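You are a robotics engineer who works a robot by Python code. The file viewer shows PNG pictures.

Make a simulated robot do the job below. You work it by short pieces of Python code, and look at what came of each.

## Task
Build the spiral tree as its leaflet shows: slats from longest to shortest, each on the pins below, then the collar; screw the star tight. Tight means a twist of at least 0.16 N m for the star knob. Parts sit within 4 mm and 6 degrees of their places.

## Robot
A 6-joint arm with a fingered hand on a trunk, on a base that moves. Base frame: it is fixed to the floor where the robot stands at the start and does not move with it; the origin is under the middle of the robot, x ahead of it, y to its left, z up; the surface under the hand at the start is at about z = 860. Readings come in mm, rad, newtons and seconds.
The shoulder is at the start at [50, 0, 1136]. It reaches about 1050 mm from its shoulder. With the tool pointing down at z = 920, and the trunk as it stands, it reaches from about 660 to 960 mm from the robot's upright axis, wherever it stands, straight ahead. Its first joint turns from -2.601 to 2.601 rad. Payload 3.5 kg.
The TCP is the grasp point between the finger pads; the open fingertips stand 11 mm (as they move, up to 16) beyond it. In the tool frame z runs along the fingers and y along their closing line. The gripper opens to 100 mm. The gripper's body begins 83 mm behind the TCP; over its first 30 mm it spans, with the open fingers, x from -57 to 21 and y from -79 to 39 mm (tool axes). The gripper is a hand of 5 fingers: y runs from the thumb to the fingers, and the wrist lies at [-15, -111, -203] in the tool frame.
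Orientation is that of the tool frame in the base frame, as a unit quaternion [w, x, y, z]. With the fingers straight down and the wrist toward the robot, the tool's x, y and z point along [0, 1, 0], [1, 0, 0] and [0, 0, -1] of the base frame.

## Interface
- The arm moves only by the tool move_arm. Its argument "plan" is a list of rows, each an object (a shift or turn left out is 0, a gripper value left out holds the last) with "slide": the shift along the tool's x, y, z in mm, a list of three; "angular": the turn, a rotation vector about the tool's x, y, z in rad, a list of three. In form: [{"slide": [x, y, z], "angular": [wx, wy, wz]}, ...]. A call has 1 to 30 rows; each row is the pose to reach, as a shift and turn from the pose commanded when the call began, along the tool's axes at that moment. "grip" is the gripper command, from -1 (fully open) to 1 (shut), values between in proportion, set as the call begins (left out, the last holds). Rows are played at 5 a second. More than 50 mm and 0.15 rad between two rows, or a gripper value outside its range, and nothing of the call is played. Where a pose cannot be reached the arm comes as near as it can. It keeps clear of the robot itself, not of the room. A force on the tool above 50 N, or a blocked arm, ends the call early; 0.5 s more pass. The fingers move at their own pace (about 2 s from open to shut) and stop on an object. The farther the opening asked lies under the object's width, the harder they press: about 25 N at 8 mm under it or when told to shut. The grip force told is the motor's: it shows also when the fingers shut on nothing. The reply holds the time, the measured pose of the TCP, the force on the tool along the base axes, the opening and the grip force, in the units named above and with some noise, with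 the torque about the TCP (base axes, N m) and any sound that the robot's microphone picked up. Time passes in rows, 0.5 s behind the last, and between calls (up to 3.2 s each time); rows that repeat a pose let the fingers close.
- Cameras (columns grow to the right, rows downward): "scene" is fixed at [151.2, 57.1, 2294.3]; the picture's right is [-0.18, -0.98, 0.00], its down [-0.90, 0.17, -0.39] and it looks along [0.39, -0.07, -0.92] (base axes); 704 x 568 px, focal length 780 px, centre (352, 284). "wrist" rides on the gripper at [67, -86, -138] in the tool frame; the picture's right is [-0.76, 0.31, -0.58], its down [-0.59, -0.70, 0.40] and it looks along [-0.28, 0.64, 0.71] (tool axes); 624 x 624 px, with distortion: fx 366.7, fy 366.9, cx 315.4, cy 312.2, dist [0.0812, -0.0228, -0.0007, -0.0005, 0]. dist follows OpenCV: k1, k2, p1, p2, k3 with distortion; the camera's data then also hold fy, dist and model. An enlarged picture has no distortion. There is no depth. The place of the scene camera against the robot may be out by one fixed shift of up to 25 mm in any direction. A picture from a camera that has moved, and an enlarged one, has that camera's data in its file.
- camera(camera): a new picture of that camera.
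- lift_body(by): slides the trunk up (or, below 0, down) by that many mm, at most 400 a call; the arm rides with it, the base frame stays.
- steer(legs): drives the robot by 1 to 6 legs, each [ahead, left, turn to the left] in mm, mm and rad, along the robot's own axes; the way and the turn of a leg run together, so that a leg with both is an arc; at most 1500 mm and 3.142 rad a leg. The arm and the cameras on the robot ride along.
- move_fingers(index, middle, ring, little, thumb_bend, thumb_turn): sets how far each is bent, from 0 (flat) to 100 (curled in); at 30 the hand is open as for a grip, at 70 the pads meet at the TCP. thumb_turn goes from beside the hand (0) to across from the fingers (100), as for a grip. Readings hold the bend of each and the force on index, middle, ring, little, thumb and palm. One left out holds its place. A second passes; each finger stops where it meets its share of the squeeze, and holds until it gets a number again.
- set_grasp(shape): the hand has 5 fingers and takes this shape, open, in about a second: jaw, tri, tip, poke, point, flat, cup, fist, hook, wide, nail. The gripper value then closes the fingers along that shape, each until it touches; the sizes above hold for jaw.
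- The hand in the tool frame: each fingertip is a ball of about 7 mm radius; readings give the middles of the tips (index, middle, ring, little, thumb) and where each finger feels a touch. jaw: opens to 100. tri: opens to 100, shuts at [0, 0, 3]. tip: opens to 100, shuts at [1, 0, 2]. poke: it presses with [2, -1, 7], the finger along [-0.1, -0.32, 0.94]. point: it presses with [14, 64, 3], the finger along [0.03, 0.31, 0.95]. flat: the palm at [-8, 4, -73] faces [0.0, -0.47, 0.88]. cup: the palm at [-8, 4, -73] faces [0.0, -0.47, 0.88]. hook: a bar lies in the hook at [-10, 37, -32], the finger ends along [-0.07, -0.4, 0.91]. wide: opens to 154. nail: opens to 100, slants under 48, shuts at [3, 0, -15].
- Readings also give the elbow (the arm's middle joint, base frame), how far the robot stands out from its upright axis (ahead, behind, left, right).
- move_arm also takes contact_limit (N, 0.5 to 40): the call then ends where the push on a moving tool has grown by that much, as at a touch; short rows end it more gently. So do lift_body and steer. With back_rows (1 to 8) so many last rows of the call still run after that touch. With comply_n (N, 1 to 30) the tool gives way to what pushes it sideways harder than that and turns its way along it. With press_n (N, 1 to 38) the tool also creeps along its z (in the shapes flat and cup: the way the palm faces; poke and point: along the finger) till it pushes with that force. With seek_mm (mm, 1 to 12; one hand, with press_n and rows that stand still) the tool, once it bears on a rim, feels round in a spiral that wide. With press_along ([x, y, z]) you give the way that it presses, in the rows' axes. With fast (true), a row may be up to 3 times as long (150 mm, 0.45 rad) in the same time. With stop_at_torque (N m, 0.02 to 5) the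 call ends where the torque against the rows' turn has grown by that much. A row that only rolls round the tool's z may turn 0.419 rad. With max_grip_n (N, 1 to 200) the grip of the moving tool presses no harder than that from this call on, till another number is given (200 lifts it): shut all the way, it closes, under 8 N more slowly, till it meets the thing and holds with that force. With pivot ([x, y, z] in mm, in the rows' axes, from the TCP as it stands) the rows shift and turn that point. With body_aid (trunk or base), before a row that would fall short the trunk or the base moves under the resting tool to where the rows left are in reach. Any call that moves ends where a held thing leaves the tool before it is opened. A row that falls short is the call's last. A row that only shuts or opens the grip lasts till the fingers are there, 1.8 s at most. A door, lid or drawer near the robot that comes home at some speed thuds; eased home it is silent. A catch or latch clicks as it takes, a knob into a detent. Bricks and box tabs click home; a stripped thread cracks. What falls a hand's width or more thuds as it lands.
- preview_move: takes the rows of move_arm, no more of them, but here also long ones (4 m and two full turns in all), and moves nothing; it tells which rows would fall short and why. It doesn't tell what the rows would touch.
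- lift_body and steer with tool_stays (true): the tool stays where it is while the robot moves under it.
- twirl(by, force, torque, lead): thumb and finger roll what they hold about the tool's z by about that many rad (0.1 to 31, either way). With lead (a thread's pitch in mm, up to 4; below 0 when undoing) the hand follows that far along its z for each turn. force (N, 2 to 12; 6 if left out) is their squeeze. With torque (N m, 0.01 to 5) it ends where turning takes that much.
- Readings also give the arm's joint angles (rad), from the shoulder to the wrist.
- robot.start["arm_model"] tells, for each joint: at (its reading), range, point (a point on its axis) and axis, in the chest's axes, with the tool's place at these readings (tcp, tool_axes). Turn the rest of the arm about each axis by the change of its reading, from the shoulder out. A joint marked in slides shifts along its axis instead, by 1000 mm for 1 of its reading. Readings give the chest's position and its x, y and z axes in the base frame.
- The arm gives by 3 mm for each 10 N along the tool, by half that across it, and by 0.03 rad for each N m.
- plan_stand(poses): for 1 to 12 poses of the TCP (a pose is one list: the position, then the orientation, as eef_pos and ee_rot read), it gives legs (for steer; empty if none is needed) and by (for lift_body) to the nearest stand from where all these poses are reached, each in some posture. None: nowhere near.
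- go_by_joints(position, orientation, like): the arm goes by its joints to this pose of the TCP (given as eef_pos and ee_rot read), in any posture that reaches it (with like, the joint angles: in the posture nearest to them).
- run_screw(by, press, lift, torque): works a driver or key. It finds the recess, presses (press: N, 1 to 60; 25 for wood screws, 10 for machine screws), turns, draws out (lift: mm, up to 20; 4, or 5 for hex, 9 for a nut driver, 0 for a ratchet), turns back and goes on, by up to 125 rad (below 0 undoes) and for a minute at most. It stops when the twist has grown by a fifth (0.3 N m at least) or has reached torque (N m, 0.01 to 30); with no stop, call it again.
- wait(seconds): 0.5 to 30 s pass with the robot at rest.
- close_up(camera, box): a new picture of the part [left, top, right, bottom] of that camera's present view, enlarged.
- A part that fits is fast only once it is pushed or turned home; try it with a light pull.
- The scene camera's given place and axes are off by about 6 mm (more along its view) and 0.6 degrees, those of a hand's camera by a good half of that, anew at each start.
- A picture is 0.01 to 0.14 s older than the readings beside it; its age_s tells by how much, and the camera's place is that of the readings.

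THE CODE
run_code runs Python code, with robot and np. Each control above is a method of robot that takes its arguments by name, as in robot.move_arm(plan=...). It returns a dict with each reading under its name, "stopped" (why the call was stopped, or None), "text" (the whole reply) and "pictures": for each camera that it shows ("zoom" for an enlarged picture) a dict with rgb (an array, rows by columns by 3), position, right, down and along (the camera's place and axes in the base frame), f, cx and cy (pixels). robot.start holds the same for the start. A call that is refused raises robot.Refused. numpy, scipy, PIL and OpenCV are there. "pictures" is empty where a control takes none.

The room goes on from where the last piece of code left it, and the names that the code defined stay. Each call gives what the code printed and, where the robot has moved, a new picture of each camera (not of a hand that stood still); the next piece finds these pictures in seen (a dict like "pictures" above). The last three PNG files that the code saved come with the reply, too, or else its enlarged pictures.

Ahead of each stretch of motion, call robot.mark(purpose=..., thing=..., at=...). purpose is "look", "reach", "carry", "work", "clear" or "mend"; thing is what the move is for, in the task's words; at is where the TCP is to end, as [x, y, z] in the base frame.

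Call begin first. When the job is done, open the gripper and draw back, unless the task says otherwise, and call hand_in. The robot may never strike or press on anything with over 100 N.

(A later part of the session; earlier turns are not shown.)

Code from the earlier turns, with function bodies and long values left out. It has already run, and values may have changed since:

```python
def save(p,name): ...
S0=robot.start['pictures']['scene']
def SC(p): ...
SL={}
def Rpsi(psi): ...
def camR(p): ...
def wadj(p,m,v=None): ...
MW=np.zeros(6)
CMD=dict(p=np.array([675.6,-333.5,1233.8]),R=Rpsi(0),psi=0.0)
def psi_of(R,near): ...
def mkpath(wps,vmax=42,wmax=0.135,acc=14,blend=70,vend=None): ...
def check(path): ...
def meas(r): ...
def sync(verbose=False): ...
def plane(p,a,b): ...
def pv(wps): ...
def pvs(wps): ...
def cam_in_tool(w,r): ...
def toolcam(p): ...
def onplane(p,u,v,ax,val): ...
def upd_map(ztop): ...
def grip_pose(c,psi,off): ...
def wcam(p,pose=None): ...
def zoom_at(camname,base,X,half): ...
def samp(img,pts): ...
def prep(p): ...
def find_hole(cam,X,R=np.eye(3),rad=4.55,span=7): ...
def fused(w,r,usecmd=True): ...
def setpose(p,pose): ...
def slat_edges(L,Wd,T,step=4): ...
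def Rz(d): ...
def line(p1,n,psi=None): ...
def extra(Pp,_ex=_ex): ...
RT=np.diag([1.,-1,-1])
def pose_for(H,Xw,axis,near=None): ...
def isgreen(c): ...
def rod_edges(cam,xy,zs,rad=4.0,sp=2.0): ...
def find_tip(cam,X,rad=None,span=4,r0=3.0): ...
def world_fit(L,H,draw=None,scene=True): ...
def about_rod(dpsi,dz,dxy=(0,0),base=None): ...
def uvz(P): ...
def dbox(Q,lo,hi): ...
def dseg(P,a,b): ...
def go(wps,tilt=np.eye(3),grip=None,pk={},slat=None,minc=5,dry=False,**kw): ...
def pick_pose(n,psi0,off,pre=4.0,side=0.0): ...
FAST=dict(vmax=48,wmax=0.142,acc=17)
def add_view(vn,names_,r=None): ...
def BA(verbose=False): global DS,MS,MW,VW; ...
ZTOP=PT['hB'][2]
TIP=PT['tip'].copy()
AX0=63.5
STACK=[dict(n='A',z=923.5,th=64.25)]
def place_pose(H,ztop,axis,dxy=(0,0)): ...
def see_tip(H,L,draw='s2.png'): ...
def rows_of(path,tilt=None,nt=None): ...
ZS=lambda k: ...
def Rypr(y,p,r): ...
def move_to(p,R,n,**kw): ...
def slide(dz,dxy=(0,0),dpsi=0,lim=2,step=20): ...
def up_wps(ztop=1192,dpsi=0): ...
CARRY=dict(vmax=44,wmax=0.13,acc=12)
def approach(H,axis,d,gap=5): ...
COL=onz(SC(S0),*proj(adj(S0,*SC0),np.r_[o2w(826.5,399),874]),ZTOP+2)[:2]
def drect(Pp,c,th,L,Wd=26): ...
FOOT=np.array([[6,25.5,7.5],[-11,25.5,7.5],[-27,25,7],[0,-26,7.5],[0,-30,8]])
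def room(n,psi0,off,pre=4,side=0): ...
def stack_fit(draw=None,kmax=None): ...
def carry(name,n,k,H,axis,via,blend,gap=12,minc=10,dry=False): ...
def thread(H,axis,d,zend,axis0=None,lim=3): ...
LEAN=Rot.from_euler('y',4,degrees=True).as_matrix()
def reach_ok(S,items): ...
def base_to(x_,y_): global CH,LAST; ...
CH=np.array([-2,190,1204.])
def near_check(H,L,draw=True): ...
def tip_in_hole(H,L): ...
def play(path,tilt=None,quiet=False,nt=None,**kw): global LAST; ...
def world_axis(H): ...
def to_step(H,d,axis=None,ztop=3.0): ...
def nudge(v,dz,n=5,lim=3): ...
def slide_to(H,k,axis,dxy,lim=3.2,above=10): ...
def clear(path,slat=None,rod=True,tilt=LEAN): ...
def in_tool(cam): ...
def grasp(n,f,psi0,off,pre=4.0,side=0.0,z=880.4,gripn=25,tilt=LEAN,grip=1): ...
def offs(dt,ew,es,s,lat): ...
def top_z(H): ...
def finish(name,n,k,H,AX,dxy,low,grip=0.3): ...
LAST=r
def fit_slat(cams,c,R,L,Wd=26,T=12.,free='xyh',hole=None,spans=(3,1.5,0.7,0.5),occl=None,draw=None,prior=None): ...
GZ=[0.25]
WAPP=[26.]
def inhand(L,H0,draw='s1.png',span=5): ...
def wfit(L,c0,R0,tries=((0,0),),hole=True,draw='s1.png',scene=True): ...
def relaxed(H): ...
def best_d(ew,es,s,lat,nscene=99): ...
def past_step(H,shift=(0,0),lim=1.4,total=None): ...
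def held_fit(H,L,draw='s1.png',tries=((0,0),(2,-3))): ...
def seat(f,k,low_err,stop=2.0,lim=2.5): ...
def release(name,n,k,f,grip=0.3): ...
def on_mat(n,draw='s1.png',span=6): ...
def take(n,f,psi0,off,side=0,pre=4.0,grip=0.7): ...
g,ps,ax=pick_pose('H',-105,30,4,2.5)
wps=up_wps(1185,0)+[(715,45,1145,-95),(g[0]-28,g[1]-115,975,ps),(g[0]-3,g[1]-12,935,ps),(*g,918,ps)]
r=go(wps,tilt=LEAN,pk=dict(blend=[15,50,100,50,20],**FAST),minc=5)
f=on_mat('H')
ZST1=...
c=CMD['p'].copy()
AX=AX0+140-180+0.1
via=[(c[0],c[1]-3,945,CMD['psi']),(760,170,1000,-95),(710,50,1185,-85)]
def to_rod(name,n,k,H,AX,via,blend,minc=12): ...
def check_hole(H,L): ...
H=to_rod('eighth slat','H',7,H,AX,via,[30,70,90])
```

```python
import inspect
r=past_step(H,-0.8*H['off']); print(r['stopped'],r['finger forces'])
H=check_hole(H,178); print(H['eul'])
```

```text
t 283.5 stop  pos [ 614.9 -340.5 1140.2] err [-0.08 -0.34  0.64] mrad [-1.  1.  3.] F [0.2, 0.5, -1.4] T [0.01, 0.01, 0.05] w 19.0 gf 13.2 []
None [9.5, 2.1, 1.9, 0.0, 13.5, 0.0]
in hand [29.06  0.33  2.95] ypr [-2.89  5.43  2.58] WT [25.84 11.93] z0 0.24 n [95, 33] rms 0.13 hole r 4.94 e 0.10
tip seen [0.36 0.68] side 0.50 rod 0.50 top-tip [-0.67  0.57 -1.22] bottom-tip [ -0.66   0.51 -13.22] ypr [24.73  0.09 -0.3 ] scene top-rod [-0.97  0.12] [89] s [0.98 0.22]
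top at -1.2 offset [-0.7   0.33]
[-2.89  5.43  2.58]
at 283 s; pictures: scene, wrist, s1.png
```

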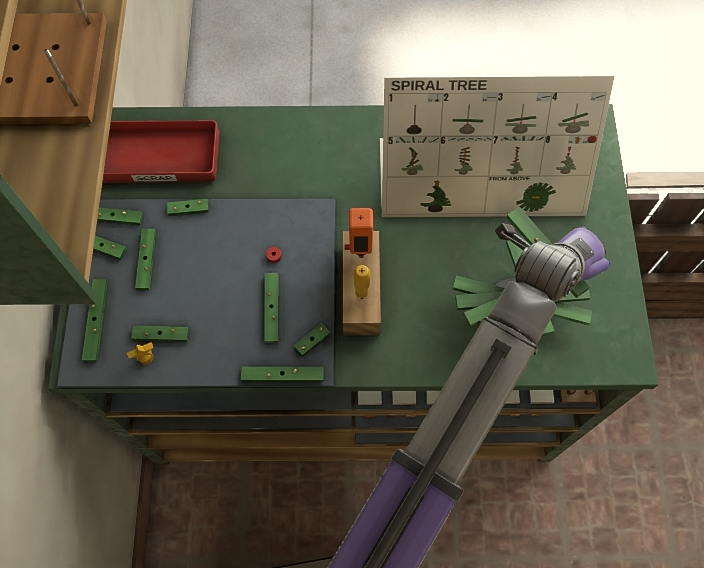

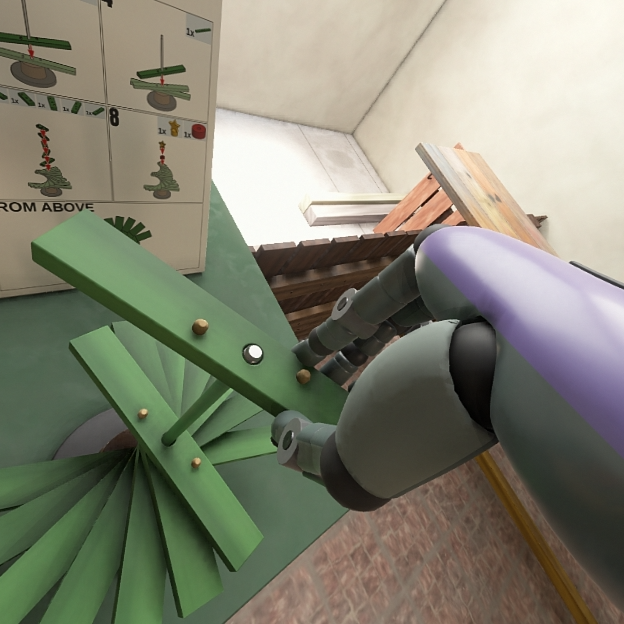

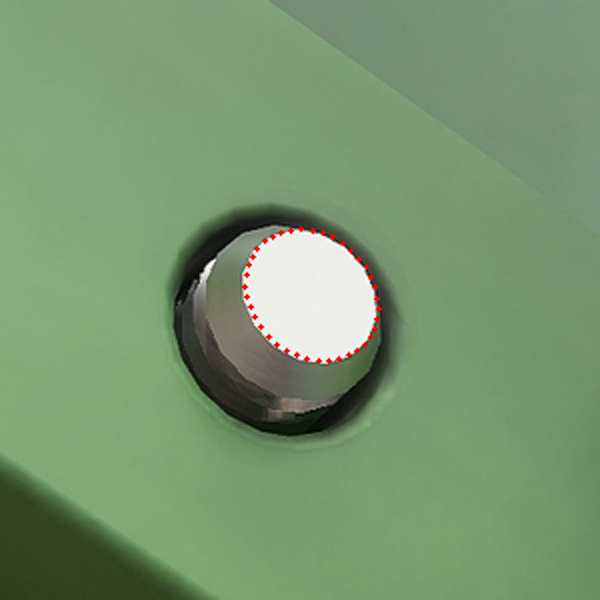

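```python
f=finish('eighth slat','H',7,H,AX,-0.8*H['off'],0.3)
```

```text
t 289.0 stop  pos [ 615.5 -340.4 1018.6] err [ 0.19 -0.5   0.81] mrad [0. 1. 2.] F [0.4, 0.0, -0.1] T [0.0, 0.01, 0.01] w 19.6 gf 13.6 []
wrist [   0.4     0.91 1017.39] [23.05  0.52 -0.27] [85, 37] 0.17 scene: [-0.78  0.01] 23.24 [91]
d [0.94 0.8 ] true offset [-0.54  0.11]
heading error -0.4, lower 0.3
t 290.5 stop  pos [ 615.3 -340.6 1009.7] err [-0.52 -0.45 -0.2 ] mrad [ 0.  1. -4.] F [-0.7, 0.1, -0.8] T [0.01, 0.03, 0.0] w 19.5 gf 12.7 []
wrist [   0.45    0.96 1009.93] [23.94 -0.36 -0.08] [90, 36] 0.15 scene: [0.25 0.09] 23.65 [92]
d [0.26 0.67] true offset [0.19 0.29]
t 292.6 stop  pos [ 615.3 -341.4 1012.2] err [-0.52 -1.25  0.5 ] mrad [ 0.  1. -4.] F [-0.3, -0.5, 0.3] T [-0.04, -0.02, -0.04] w 36.1 gf 0.1 []
wrist [   0.39    1.04 1008.81] [24.57 -0.17  2.13] [102, 44] 0.15 scene: [-0.15  0.14] 24.4 [93]
seat error z 1.3 heading 1.1
at 293 s; pictures: scene, wrist, s1.png
```

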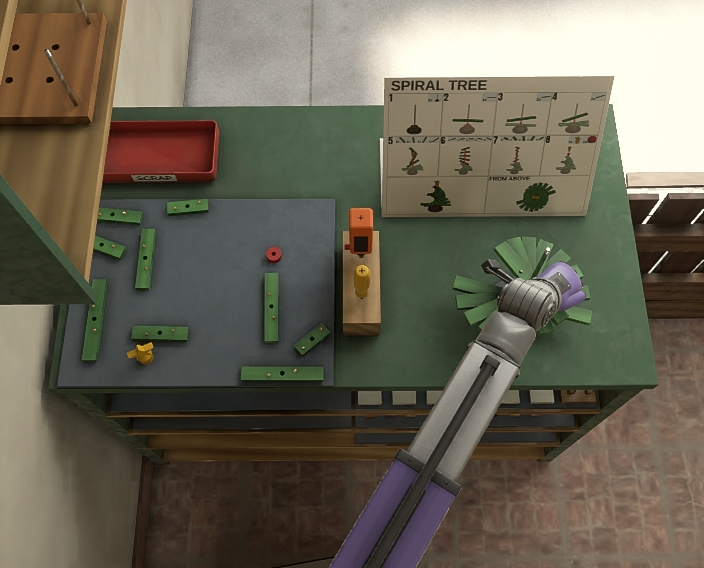

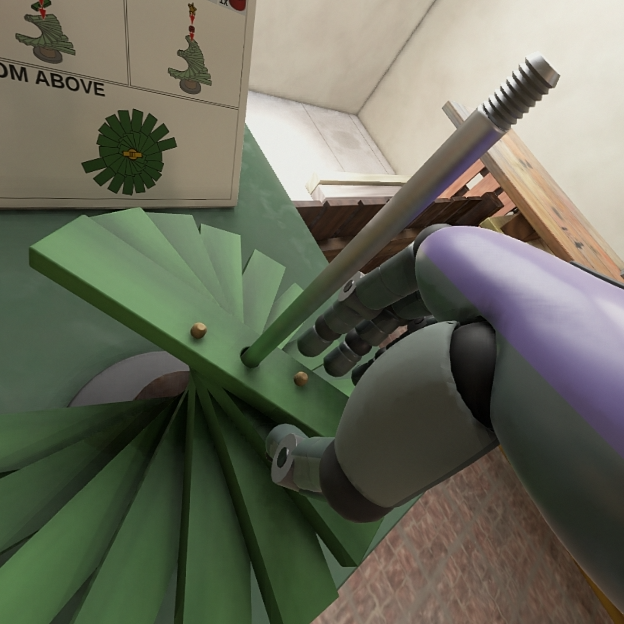

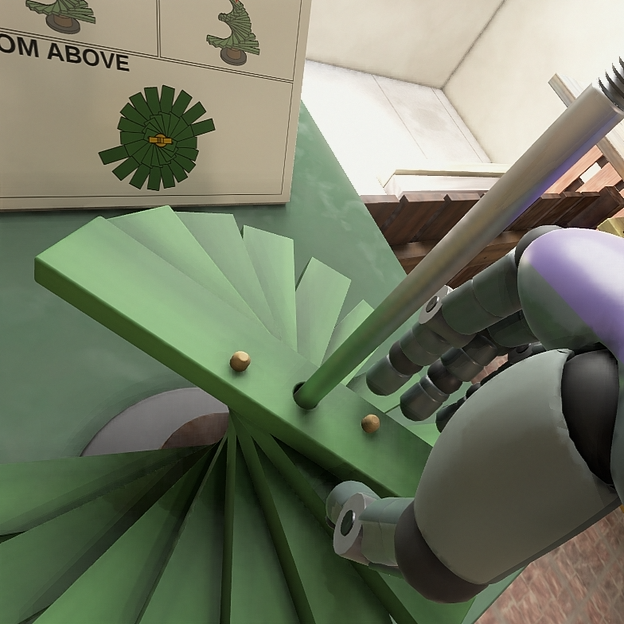

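```python
print([(s['n'],round(s['z']-ZS(i),1),round((s['th']-AX0-20*i+90)%180-90,1)) for i,s in enumerate(STACK)])
g=wfit(178,np.r_[TIP[:2]+[0.2,0.4],ZS(7)],Rz(24.4),draw='s1.png')
z=robot.close_up(camera='wrist',box=[20,220,320,520])['pictures']['zoom']; save(z,'s2.png')
```

```text
[('A', 0.0, np.float64(0.3)), ('B', np.float64(1.2), np.float64(1.2)), ('C', np.float64(0.5), np.float64(0.8)), ('D', np.float64(0.9), np.float64(0.1)), ('E', np.float64(1.0), np.float64(0.8)), ('F', np.float64(0.5), np.float64(0.9)), ('G', np.float64(-0.5), np.float64(0.3)), ('H', np.float64(1.3), np.float64(1.1))]
wrist [   0.38    1.04 1008.83] [24.59 -0.17  2.23] [103, 42] 0.15 scene: [-0.15  0.15] 24.4 [93]
at 293 s; pictures: s1.png, s2.png
```

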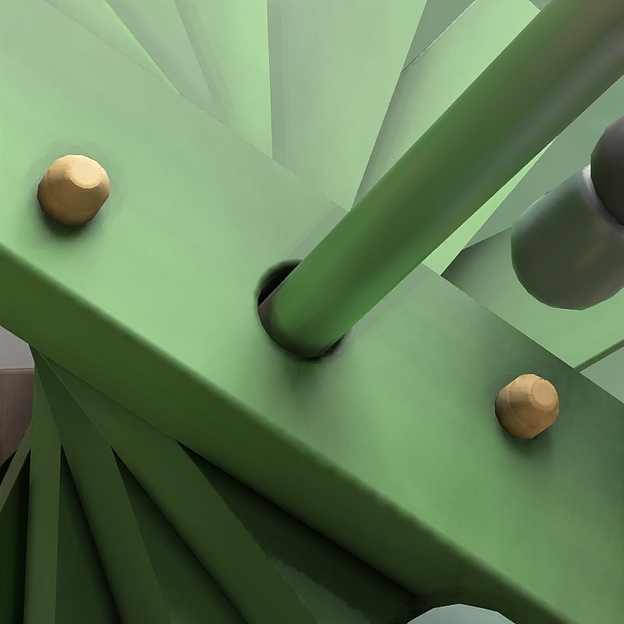

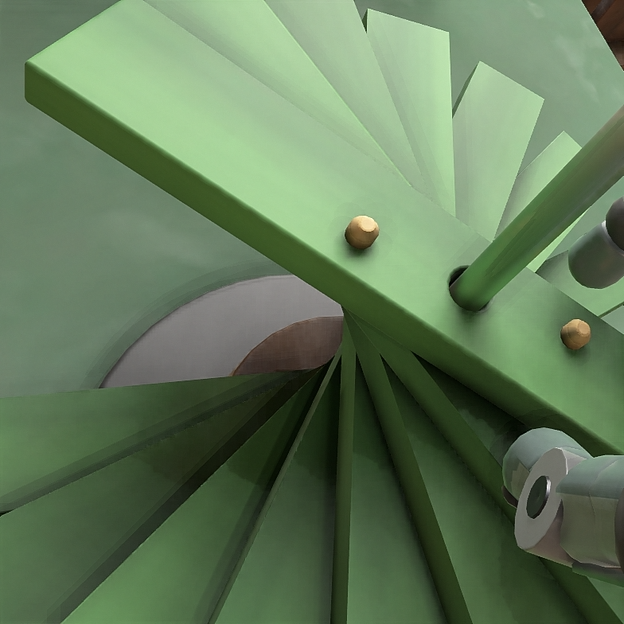

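```python
print(room('I',80,30)); print(room('I',-100,30))
g,ps,ax=pick_pose('I',80,30)
wps=up_wps(1185,0)+[(715,-60,1178,-5),(745,60,1160,38),(738,330,1010,ps),(*g,975,ps),(*g,918,ps)]
for w_ in (wps, up_wps(1185,0)+[(745,50,1165,38),(g[0],g[1]-25,985,ps),(*g,918,ps)]):
    try:
        p=go(w_,tilt=LEAN,pk=dict(blend=[15,50,100,100,50,30][:len(w_)-1],**FAST),dry=True)
    except Exception as e: print('x',e)
print(FAST,CARRY)
```

```text
(array([788.7, 476.8]), np.float64(84.3), {}, {'wall': (53, 0, 10)})
(array([729.6, 486.9]), np.float64(-95.7), {}, {'wall': (-61, 0, 19), 'star': (26, 0, 9)})
29 rows; clearance {'cab': (57, 24, 19), 'wall': (53, 28, 10), 'rod': (8, 0, 14)}
would fall short: row 21, 22, 23, 24 (row 21: the arm would meet the robot's body; short by 18.0 mm and 0.052 rad; another posture of the arm reaches the last pose; with body_aid the robot looks for a place from which the rows are in reach)
29 rows; clearance {'cab': (48, 24, 19), 'wall': (53, 28, 10), 'rod': (8, 0, 14)}
every row is in reach
{'vmax': 48, 'wmax': 0.142, 'acc': 17} {'vmax': 44, 'wmax': 0.13, 'acc': 12}
at 293 s; pictures: scene, wrist
```

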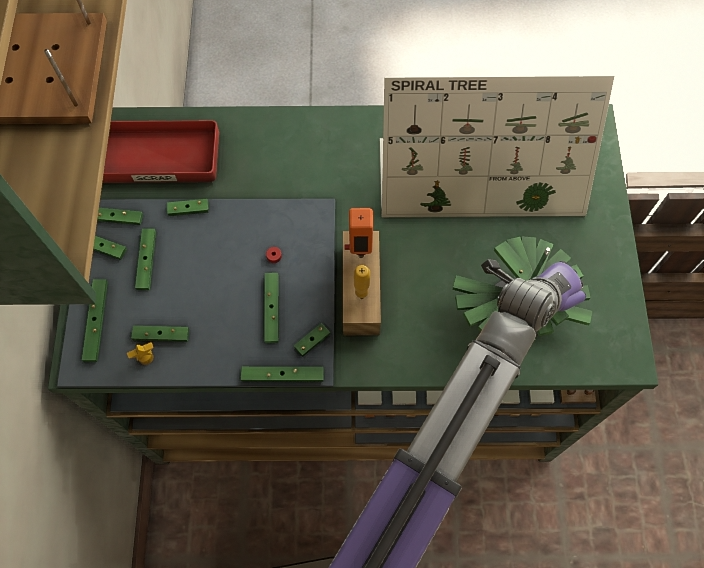

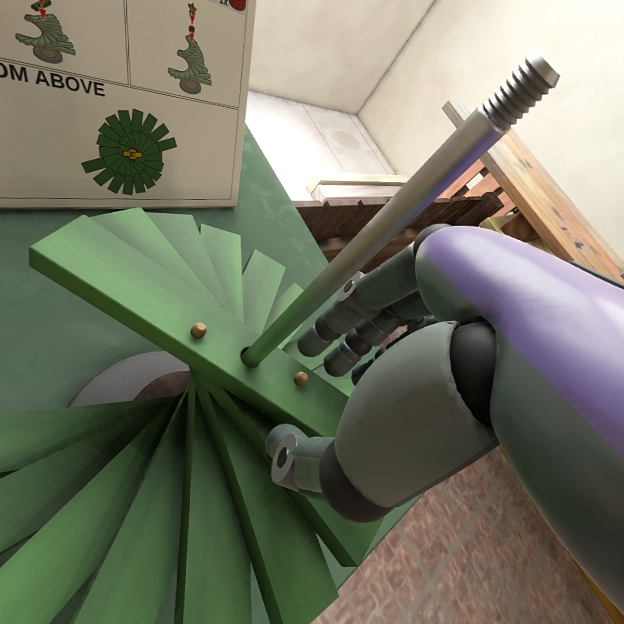

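```python
robot.mark(purpose='reach',thing='ninth slat',at=[float(g[0]),float(g[1]),880.4])
wps=up_wps(1185,0)+[(745,50,1165,38),(g[0],g[1]-25,985,ps),(*g,918,ps)]
r=go(wps,tilt=LEAN,pk=dict(blend=[15,50,100,50],**FAST),minc=5)
f=on_mat('I'); print(f['ok'])
```

```text
29 rows; clearance {'cab': (45, 24, 19), 'wall': (53, 28, 10), 'rod': (8, 0, 14)}
t 299.6 stop  pos [790.5 475.7 918. ] err [ 1.8  -1.07  0.  ] mrad [-1.  6.  2.] F [0.3, 0.8, 0.2] T [0.0, 0.01, 0.02] w 36.1 gf 0.1 []
I moved [-0.78  0.77] -0.07 hole r 4.65 e 0.03 [107, 44] rms 0.27 W 26.04
True
at 300 s; pictures: scene, wrist, s1.png
```

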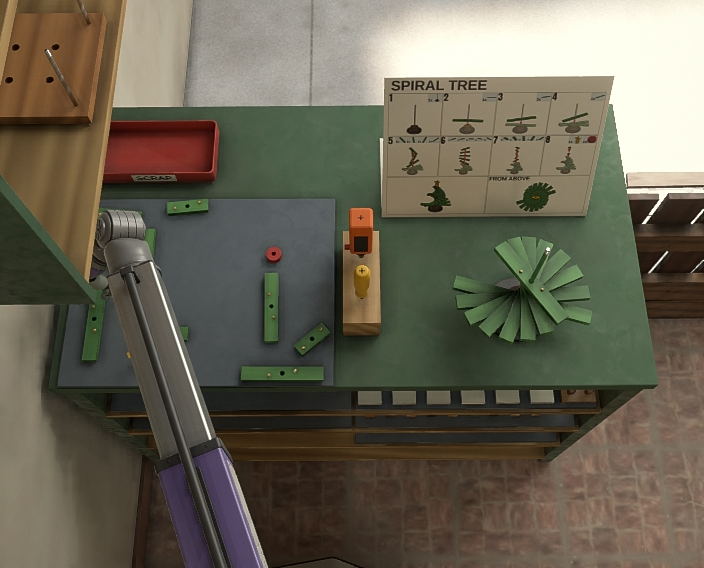

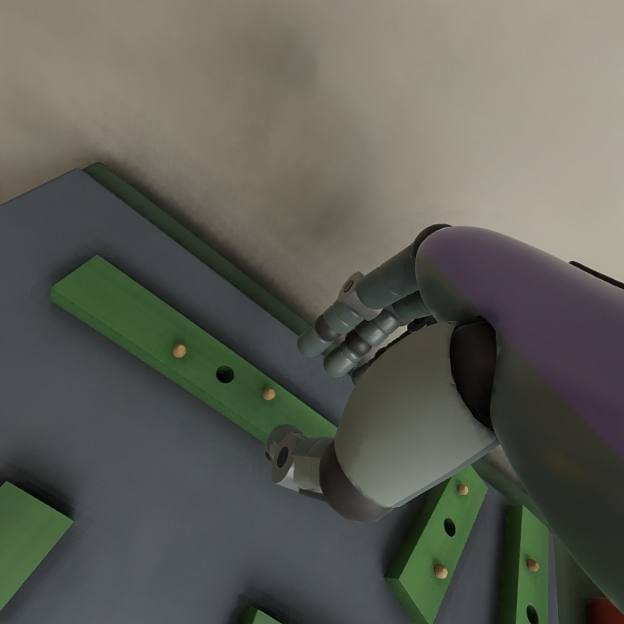

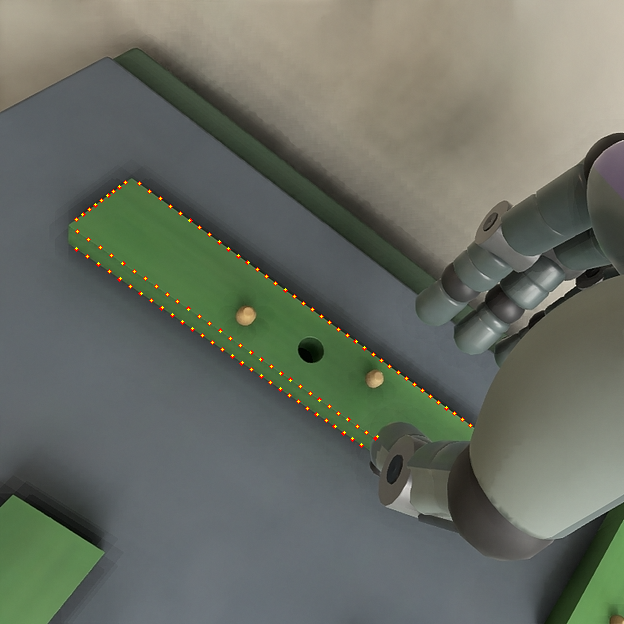

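```python
H=take('I',f,80,30); AX=(AX0+20*8+0.6)%180; print(AX,H['c'],H['eul'])
c=CMD['p']; ps0=CMD['psi']
via=[(c[0],c[1]-3,945,ps0),(c[0]-5,c[1]-50,1000,ps0-4),(745,70,1180,25)]
p=carry('ninth slat','I',8,H,AX,via,[30,70,90],dry=True); print(p[-1])
```

```text
t 302.5 stop stopped in row 10: the force o pos [788.6 477.7 882.3] err [0.69 0.2  1.13] mrad [-1.  4.  3.] F [-0.3, 0.2, 0.8] T [0.01, -0.05, 0.01] w 35.2 gf 0.0 []
[0.0, 1.0, 0.0, 0.0, 0.0, 0.0]
t 305.1 stop  pos [787.1 475.8 882. ] err [-0.81 -1.7   0.83] mrad [-1.  4.  3.] F [0.8, 1.4, 1.1] T [0.01, 0.02, -0.01] w 20.4 gf 16.6 []
[8.5, 5.4, 2.8, 0.0, 15.7, 0.0] [[6.5, 18.3, 4.1], [-11.1, 16.8, 3.7], [-27.8, 15.4, -0.1], [-42.3, 13.4, -11.8], [0.0, -17.9, 1.5]]
in hand [28.4   2.5   2.28] ypr [-6.19  4.33 -0.13] WT [25.83 11.9 ] z0 0.12 n [97, 34] rms 0.13 hole r 4.59 e 0.03
44.099999999999994 [28.4   1.7   3.13] [-4.99  5.63 -0.13]
27 {'cab': (45, 4, 19), 'wall': (53, 0, 10), 'star': (45, 3, 69), 'rod': (41, 23, 55)}
every row is in reach
[ 621.44 -348.44 1164.95  -40.93]
at 305 s; pictures: scene, wrist, s1.png
```

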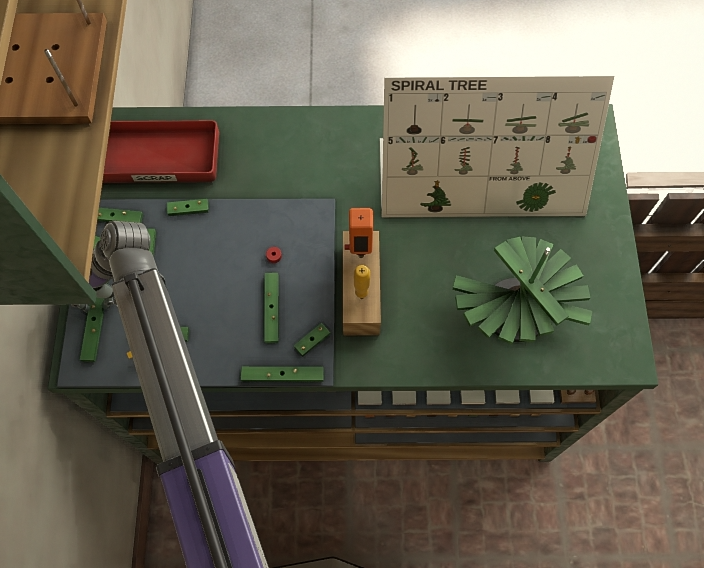

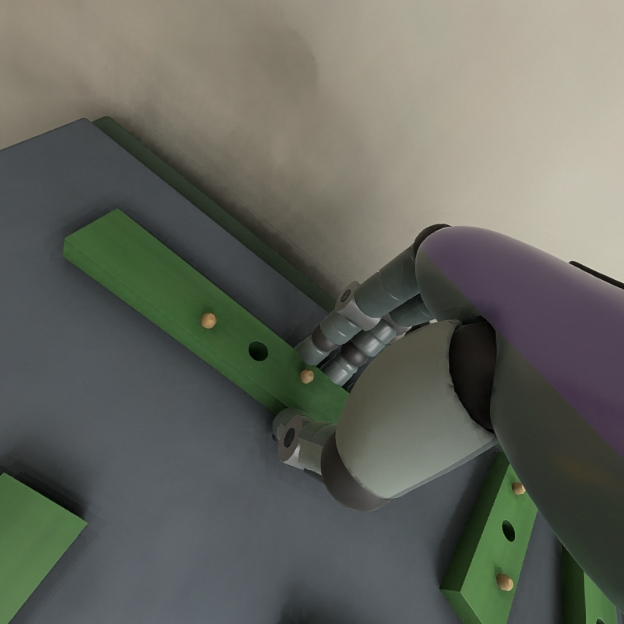

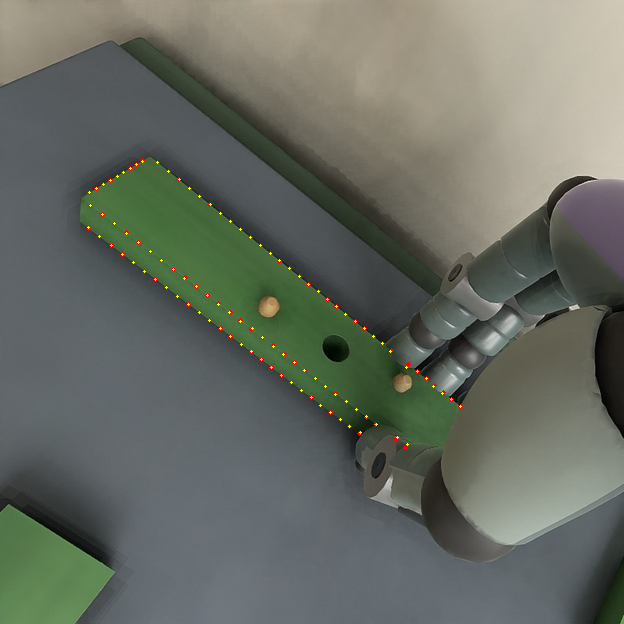

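```python
H=to_rod('ninth slat','I',8,H,AX,via,[30,70,90]); print(top_z(H),H['off'],H['eul'])
```

```text
27 {'cab': (45, 4, 19), 'wall': (53, 0, 10), 'star': (45, 3, 69), 'rod': (41, 23, 55)}
t 311.7 stop  pos [ 620.9 -348.5 1163.8] err [-0.54 -0.06 -1.15] mrad [0. 4. 0.] F [0.6, -0.6, -0.4] T [0.0, 0.0, 0.02] w 20.8 gf 19.7 []
[10.4, 4.1, 3.5, 0.1, 18.0, 0.0] [[6.5, 18.3, 4.1], [-10.5, 17.3, 3.3], [-26.7, 15.4, 0.0], [-42.3, 13.4, -11.8], [0.0, -17.9, 1.5]]
in hand [28.29  2.24  2.43] ypr [-5.3   4.42  0.39] WT [25.88 11.91] z0 0.24 n [96, 33] rms 0.03 hole r 4.81 e 0.05
hole-rod: commanded frame [ 0.39 -0.28] side by wrist -0.79 (rod 0.97) | scene [-1.26 -0.48] side -1.32 [60] heading 43.91 [43.78 -0.91  0.84] s [0.84 0.54]
d [0.86 0.48] true offset [-0.47 -0.76]
t 313.9 stop  pos [ 620.6 -347.9 1143. ] err [-1.41 -0.11 -0.87] mrad [1. 1. 3.] F [0.6, 0.7, -1.4] T [0.0, 0.03, 0.01] w 20.7 gf 15.9 []
[8.4, 3.4, 2.6, 0.1, 14.3, 0.1]
in hand [27.99  1.35  2.57] ypr [-4.62  4.73  0.12] WT [25.84 11.9 ] z0 0.26 n [97, 33] rms 0.13 hole r 4.79 e 0.05
tip seen [ 0.36 -0.6 ] side -0.00 rod 0.06 top-tip [-0.36  1.43  2.83] bottom-tip [-0.44  1.34 -9.17] ypr [44.78  0.61 -0.02] scene top-rod [-0.75  0.93] [54] s [0.86 0.52]
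top at 2.8 offset [-0.46  1.21]
2.8281571431984958 [-0.46  1.21] [-4.62  4.73  0.12]
at 314 s; pictures: scene, wrist, s1.png
```

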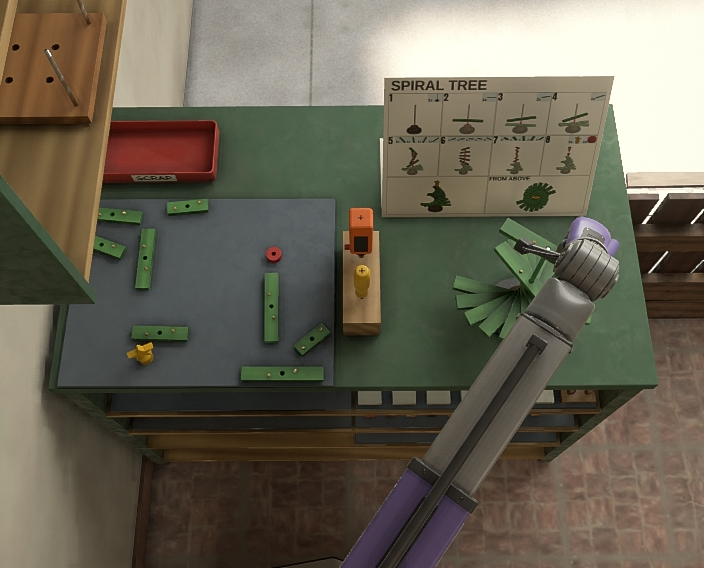

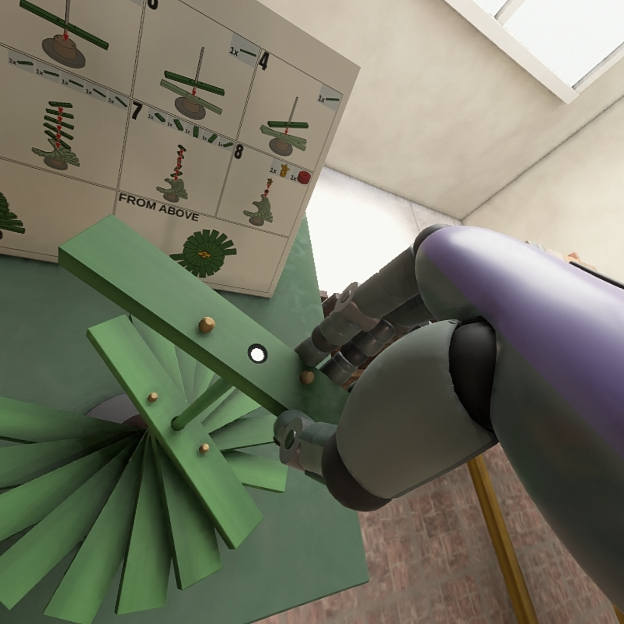

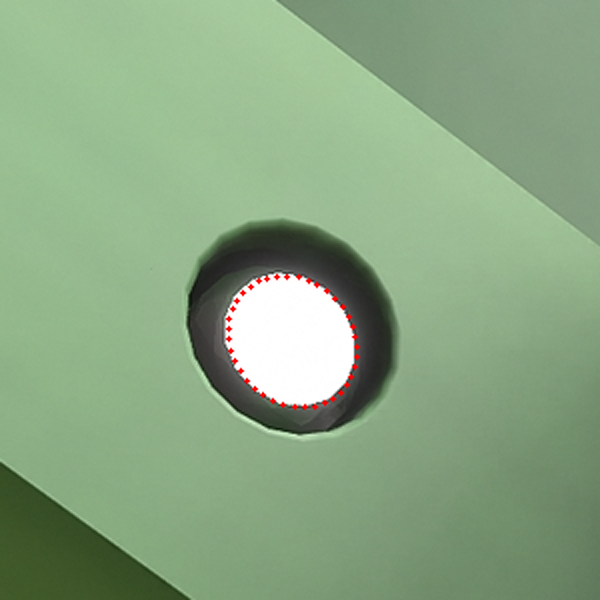

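```python
r=past_step(H,-1.0*H['off']); print(r['stopped'],r['finger forces'])
H=check_hole(H,166); print(H['eul'])
if top_z(H)<-0.5 and not r['stopped']:
    f=finish('ninth slat','I',8,H,AX,-0.8*H['off'],1.0)
```

```text
t 316.1 stop  pos [ 622.6 -349.6 1139.5] err [ 0.12 -0.6   0.06] mrad [1. 1. 3.] F [0.3, -0.4, -0.4] T [0.02, 0.03, 0.0] w 19.2 gf 14.5 []
None [7.4, 2.5, 2.4, 0.0, 12.6, 0.0]
in hand [28.24  1.14  3.04] ypr [-4.77  5.61 -0.42] WT [25.78 11.89] z0 0.25 n [96, 34] rms 0.10 hole r 4.84 e 0.05
tip seen [ 0.52 -0.6 ] side 0.13 rod 0.19 top-tip [-0.03  0.57 -2.05] bottom-tip [ -0.17   0.27 -14.04] ypr [44.62  1.5  -0.55] scene top-rod [-0.31  0.06] [54] s [0.86 0.52]
top at -2.0 offset [-0.14  0.18]
[-4.77  5.61 -0.42]
t 321.1 stop  pos [ 623.4 -349.4 1031.4] err [ 1.01 -0.43  0.89] mrad [4. 0. 5.] F [-0.2, 0.4, 0.3] T [0.0, -0.01, -0.01] w 20.5 gf 16.5 []
wrist [   0.2    -0.22 1030.13] [44.79  0.15 -0.18] [95, 38] 0.11 scene: [-0.03 -0.36] 44.93 [50]
d [0.18 0.28] true offset [ 0.02 -0.5 ]
heading error 1.4, lower 1.0
t 322.9 stop  pos [ 621.7 -347.4 1021.7] err [-0.33  0.85 -0.17] mrad [4. 2. 5.] F [-0.2, 0.8, 0.4] T [0.02, 0.01, 0.01] w 21.6 gf 20.1 []
wrist [   0.5    -0.13 1021.7 ] [43.35  0.5  -0.41] [93, 38] 0.06 scene: [-0.02 -0.02] 43.46 [54]
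d [0.26 0.17] true offset [ 0.24 -0.3 ]
t 325.0 stop  pos [ 621.8 -347.1 1023.3] err [-0.23  1.15 -0.37] mrad [2. 1. 5.] F [0.4, -0.3, 1.0] T [-0.01, -0.01, 0.01] w 35.1 gf 0.1 []
wrist [   0.59    0.18 1020.63] [44.17  0.03 -0.45] [98, 42] 0.03 scene: [-0.44  0.03] 44.29 [49]
seat error z 1.1 heading 0.7
at 325 s; pictures: scene, wrist, s1.png
```

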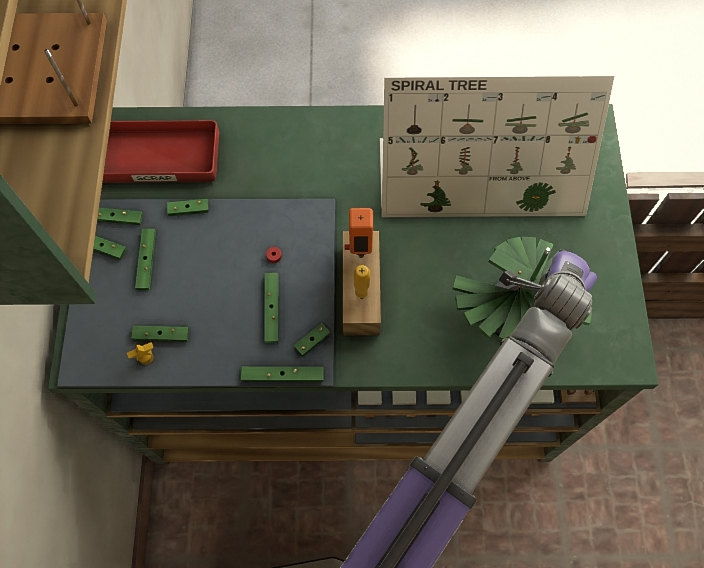

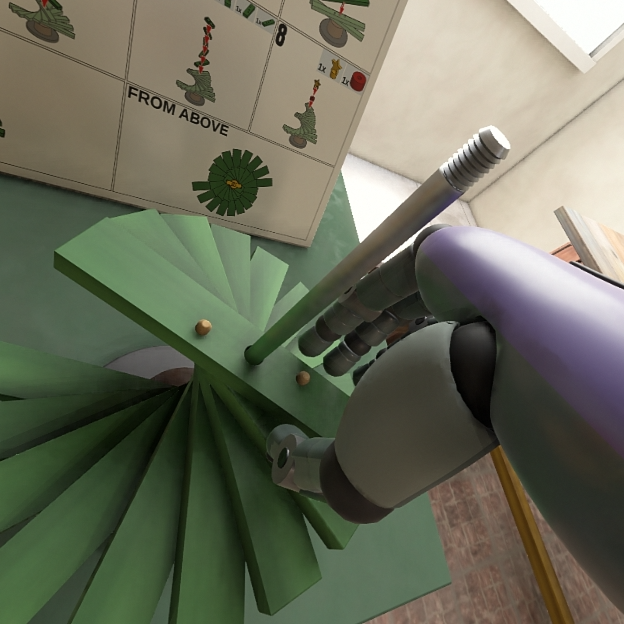

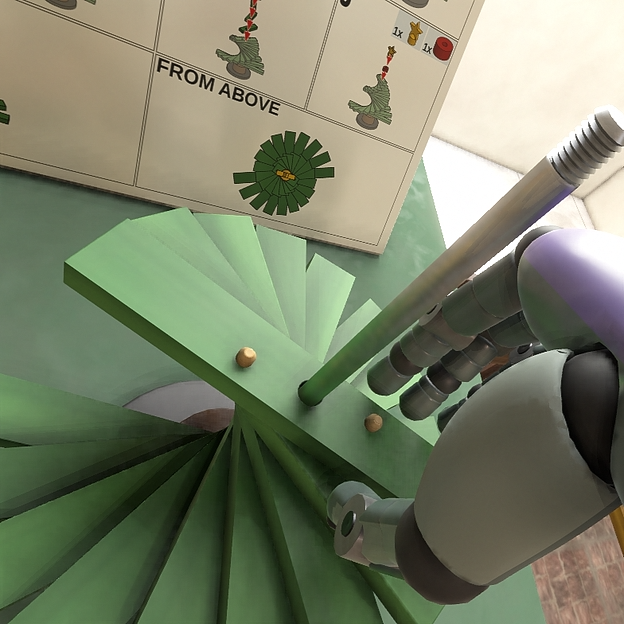

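```python
def wd(p,ps,b,tilt=LEAN):
    R=Rpsi(ps)@tilt; wr=np.array(p)+R@[-15,-111,-203]; return float(np.linalg.norm(wr-[b[0]+49.5,b[1],CH[2]]))
def rodp(ps,z,off=29): return np.r_[TIP[:2]-off*Rpsi(ps)[:2,0],z]
print(CH,LAST['robot x, y, heading'])
for b in [(-2,190),(-30,180),(-50,180),(-50,150),(-40,100),(-40,50),(-30,0)]:
    gJ,pJ,_=pick_pose('J',-10,30); gK,pK,_=pick_pose('K',-98,30)
    print(b,[round(v) for v in [wd([*gJ,881],pJ,b),wd([*gJ,918],pJ,b),wd([*gJ,975],pJ,b),wd(rodp(-22,1205),-22,b),wd(rodp(-22,1033),-22,b),wd([*gK,881],pK,b),wd([*gK,975],pK,b),wd(rodp(-2,1205),-2,b),wd(rodp(-2,1045),-2,b)]])
print(room('J',-10,30),room('K',-98,30))
```

```text
[  -2.  190. 1204.] [-6.2, 193.0, -0.002]
(-2, 190) [451, 442, 435, 737, 709, 642, 631, 775, 749]
(-30, 180) [475, 467, 460, 748, 720, 670, 660, 785, 760]
(-50, 180) [494, 487, 480, 761, 734, 690, 680, 798, 773]
(-50, 150) [490, 482, 475, 741, 713, 694, 684, 777, 752]
(-40, 100) [477, 469, 462, 702, 672, 694, 684, 737, 710]
(-40, 50) [479, 471, 464, 671, 641, 707, 697, 705, 677]
(-30, 0) [476, 468, 461, 636, 603, 714, 704, 668, 638]
(array([584.1, 109.5]), np.float64(-6.2), {'Q': (1.8, 1)}, {'block': (49, 0, 12)}) (array([696.2, 145.3]), np.float64(-93.6), {}, {})
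at 325 s; pictures: none, as the robot has not moved
```

```python
print(FOOT)
for off in (26,28,30,33):
    for side in (0,-1,-2):
        print(off,side,room('J',-10,off,4,side))
zs=SC(zoom_at('scene',SC(S0),[620,110,880],70)); save(zs,'s1.png')
for n in 'JQ':
    fs=fit_slat([zs],[*SL[n]['c'],ZTOP],Rz(SL[n]['th']),SL[n]['L'],26,12,free='xyh'); print(n,fs['c'],fs['th'],fs['n'],SL[n]['c'])
```

```text
[[  6.   25.5   7.5]
 [-11.   25.5   7.5]
 [-27.   25.    7. ]
 [  0.  -26.    7.5]
 [  0.  -30.    8. ]]
26 0 (array([584.8, 113.5]), np.float64(-6.2), {'Q': (1.4, 1)}, {'block': (51, 0, 12)})
26 -1 (array([583.8, 113.6]), np.float64(-6.2), {'Q': (2.4, 1)}, {'block': (52, 0, 12)})
26 -2 (array([582.8, 113.7]), np.float64(-6.2), {'Q': (3.4, 1)}, {'block': (53, 0, 12)})
28 0 (array([584.4, 111.5]), np.float64(-6.2), {'Q': (1.4, 1)}, {'block': (50, 0, 12)})
28 -1 (array([583.4, 111.6]), np.float64(-6.2), {'Q': (2.4, 1)}, {'block': (51, 0, 12)})
28 -2 (array([582.4, 111.7]), np.float64(-6.2), {'Q': (3.4, 1)}, {'block': (51, 0, 12)})
30 0 (array([584.1, 109.5]), np.float64(-6.2), {'Q': (1.8, 1)}, {'block': (49, 0, 12)})
30 -1 (array([583.1, 109.7]), np.float64(-6.2), {'Q': (2.8, 1)}, {'block': (50, 0, 12)})
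30 -2 (array([582.1, 109.8]), np.float64(-6.2), {'Q': (3.7, 1)}, {'block': (50, 0, 12)})
33 0 (array([583.5, 106.6]), np.float64(-6.2), {'Q': (3.1, 1)}, {'block': (47, 0, 12)})
33 -1 (array([582.5, 106.7]), np.float64(-6.2), {'Q': (4.0, 1)}, {'block': (48, 0, 12)})
33 -2 (array([581.5, 106.8]), np.float64(-6.2), {'Q': (4.9, 1)}, {'block': (48, 0, 12)})
J [589.32 138.91 881.11] 79.83216030314492 [132] [589.36 139.07]
Q [646.9   73.83 881.11] 121.33645210643994 [100] [646.75  73.96]
at 325 s; pictures: s1.png
```

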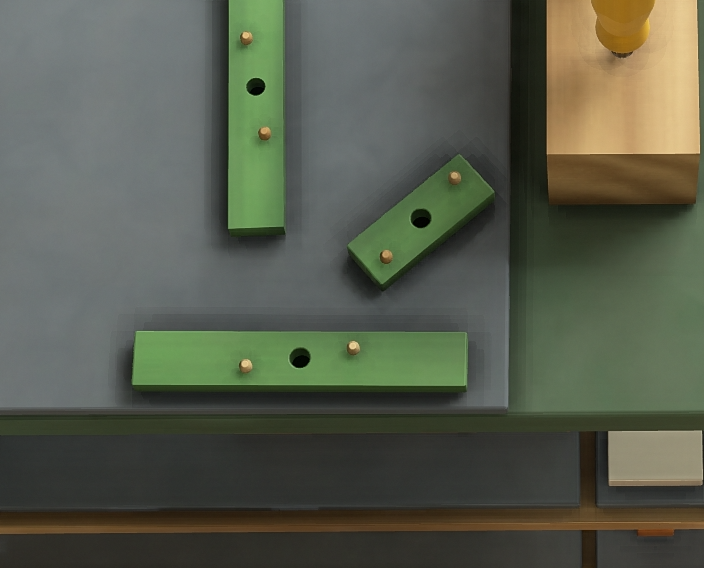

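```python
g,ps,ax=pick_pose('J',-10,31,4,-1)
c=CMD['p'].copy()
wps=up_wps(1188,0)+[(650,-200,1190,-22)]
robot.mark(purpose='clear',thing='ninth slat',at=[650.,-200.,1190.])
r=go(wps,tilt=LEAN,pk=dict(blend=[15,50],**FAST),minc=5)
robot.mark(purpose='reach',thing='tenth slat',at=[float(g[0]),float(g[1]),880.4])
base_to(-62,150)
wps=[(590,40,1150,-10),(g[0],g[1],985,ps),(*g,918,ps)]
p=go(wps,tilt=LEAN,pk=dict(blend=[100,50],**FAST),dry=True); print(CMD['p'])
```

```text
9 rows; clearance {'rod': (7, 0, 14)}
t 327.5 stop  pos [ 650.6 -199.7 1189.4] err [ 0.6  0.3 -0.6] mrad [3. 2. 1.] F [-0.2, -0.9, 1.0] T [0.0, 0.03, 0.02] w 35.1 gf 0.0 []
None [-58.1, 149.3, 0.002] [594.6, -242.7, 1190.0] [-57.4, 144.9, 1203.6]
sync [ 593.99 -242.76 1189.4 ] [-56.01 -42.76  -0.6 ] [ 3.4  -1.11  1.58] 1.0094052774543343
14 rows; clearance {'block': (55, 12, 3)}
every row is in reach
[ 593.99 -242.76 1189.4 ]
at 329 s; pictures: scene, wrist
```

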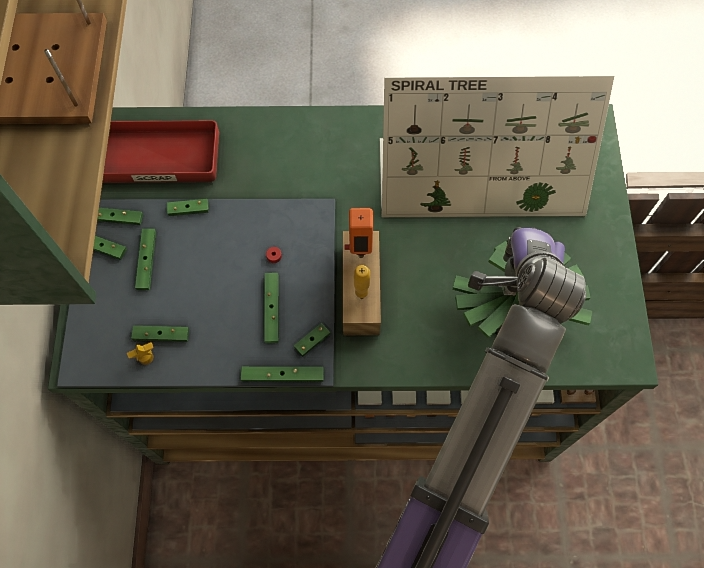

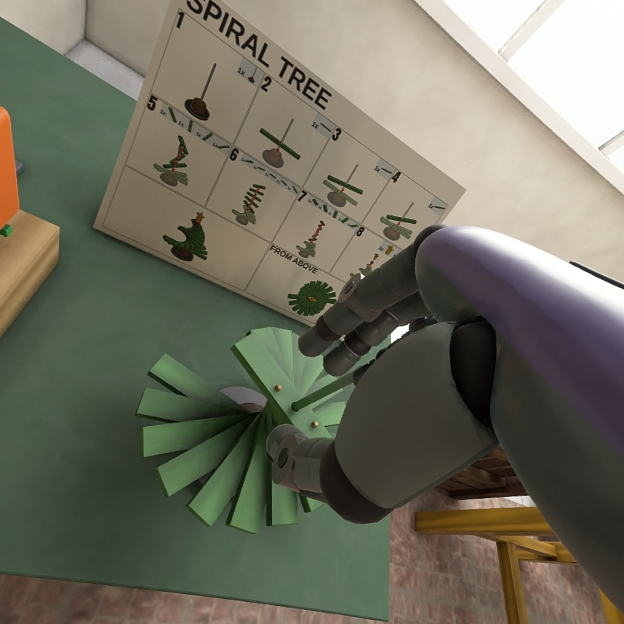

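```python
r=go(wps,tilt=LEAN,pk=dict(blend=[100,50],**FAST),minc=10)
f=on_mat('J'); print(f['ok'])
```

```text
14 rows; clearance {'block': (55, 12, 3)}
t 332.5 stop  pos [583.6 110.2 917.8] err [ 0.7   1.53 -0.2 ] mrad [-3. -0. -4.] F [-0.3, 0.1, -0.3] T [0.01, 0.02, 0.0] w 35.1 gf 0.1 []
J moved [-0.73 -0.67] -0.09 hole r 4.81 e 0.07 [103, 44] rms 0.30 W 25.48
True
at 333 s; pictures: scene, wrist, s1.png
```

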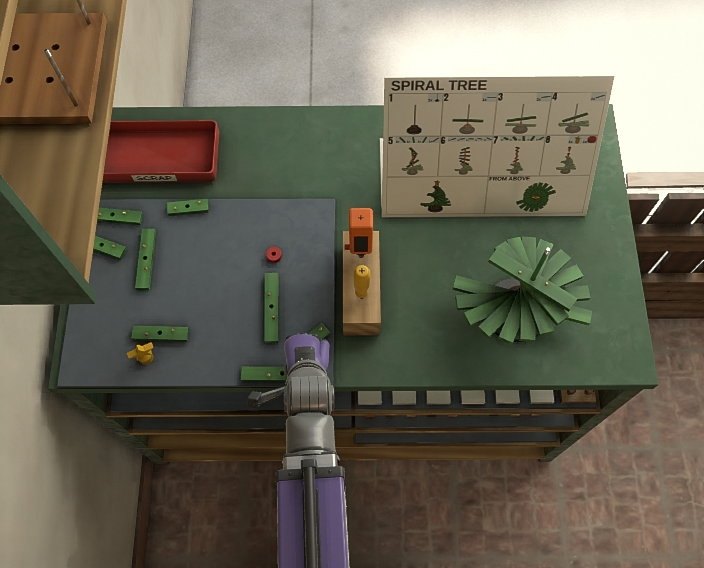

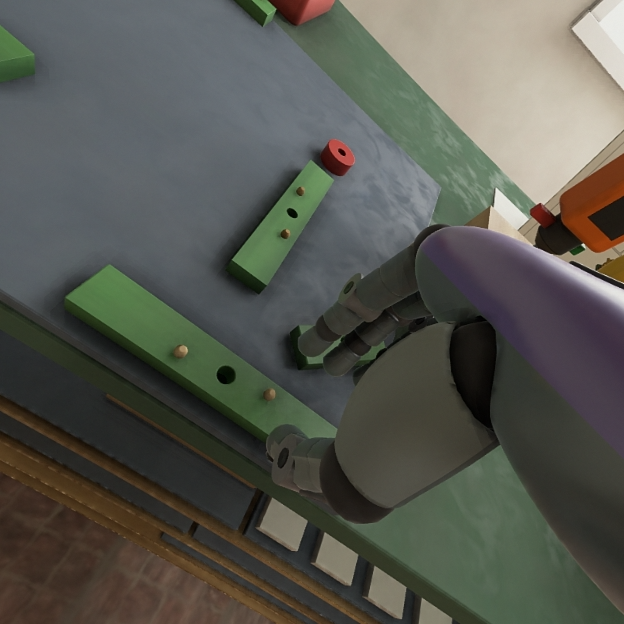

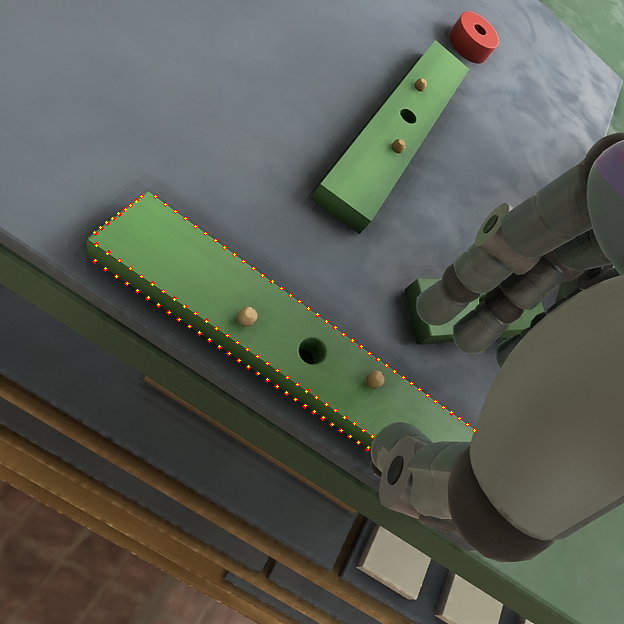

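```python
ZCOL=wadj(setpose(zoom_at('wrist',wadj(setpose(dict(seen['wrist']),(CMD['p'],CMD['R'])),MW),[*COL,878],52),(CMD['p'].copy(),CMD['R'].copy())),MW)
H=take('J',f,-10,31,-1); AX=(AX0+20*9+0.5)%180; print(AX,H['c'],H['eul'])
c=CMD['p']; ps0=CMD['psi']
via=[(c[0],c[1],950,ps0),(c[0]+5,c[1]-25,1120,ps0-3),(605,-110,1195,-14)]
p=carry('tenth slat','J',9,H,AX,via,[30,80,60],dry=True); print(p[-1]); save(ZCOL,'s2.png')
```

```text
t 335.5 stop stopped in row 10: the force o pos [581.8 107.1 881.8] err [-0.31 -0.9   0.36] mrad [-3. -0. -2.] F [1.1, 0.0, 0.0] T [-0.01, 0.02, 0.0] w 35.6 gf 0.0 []
[0.0, 0.9, 0.0, 0.0, 0.0, 0.0]
t 338.2 stop  pos [582.  106.6 881.4] err [-0.11 -1.4  -0.04] mrad [-3. -0. -2.] F [-0.6, 0.7, 0.3] T [-0.02, -0.01, -0.02] w 20.8 gf 17.1 []
[8.8, 3.7, 2.3, 0.0, 14.4, 0.0] [[6.2, 18.3, 3.8], [-10.8, 16.4, 2.7], [-27.7, 14.6, -0.9], [-42.4, 14.1, -11.4], [0.7, -18.3, 2.9]]
in hand [32.01  2.79  2.31] ypr [-6.01  3.87 -1.27] WT [25.22 11.8 ] z0 0.13 n [96, 34] rms 0.11 hole r 4.97 e 0.11
64.0 [32.01  1.99  3.16] [-4.81  5.17 -1.27]
20 {'block': (51, 0, 12), 'rod': (42, 16, 56)}
every row is in reach
[ 627.95 -357.24 1164.89  -21.21]
at 338 s; pictures: scene, wrist, s1.png, s2.png
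```

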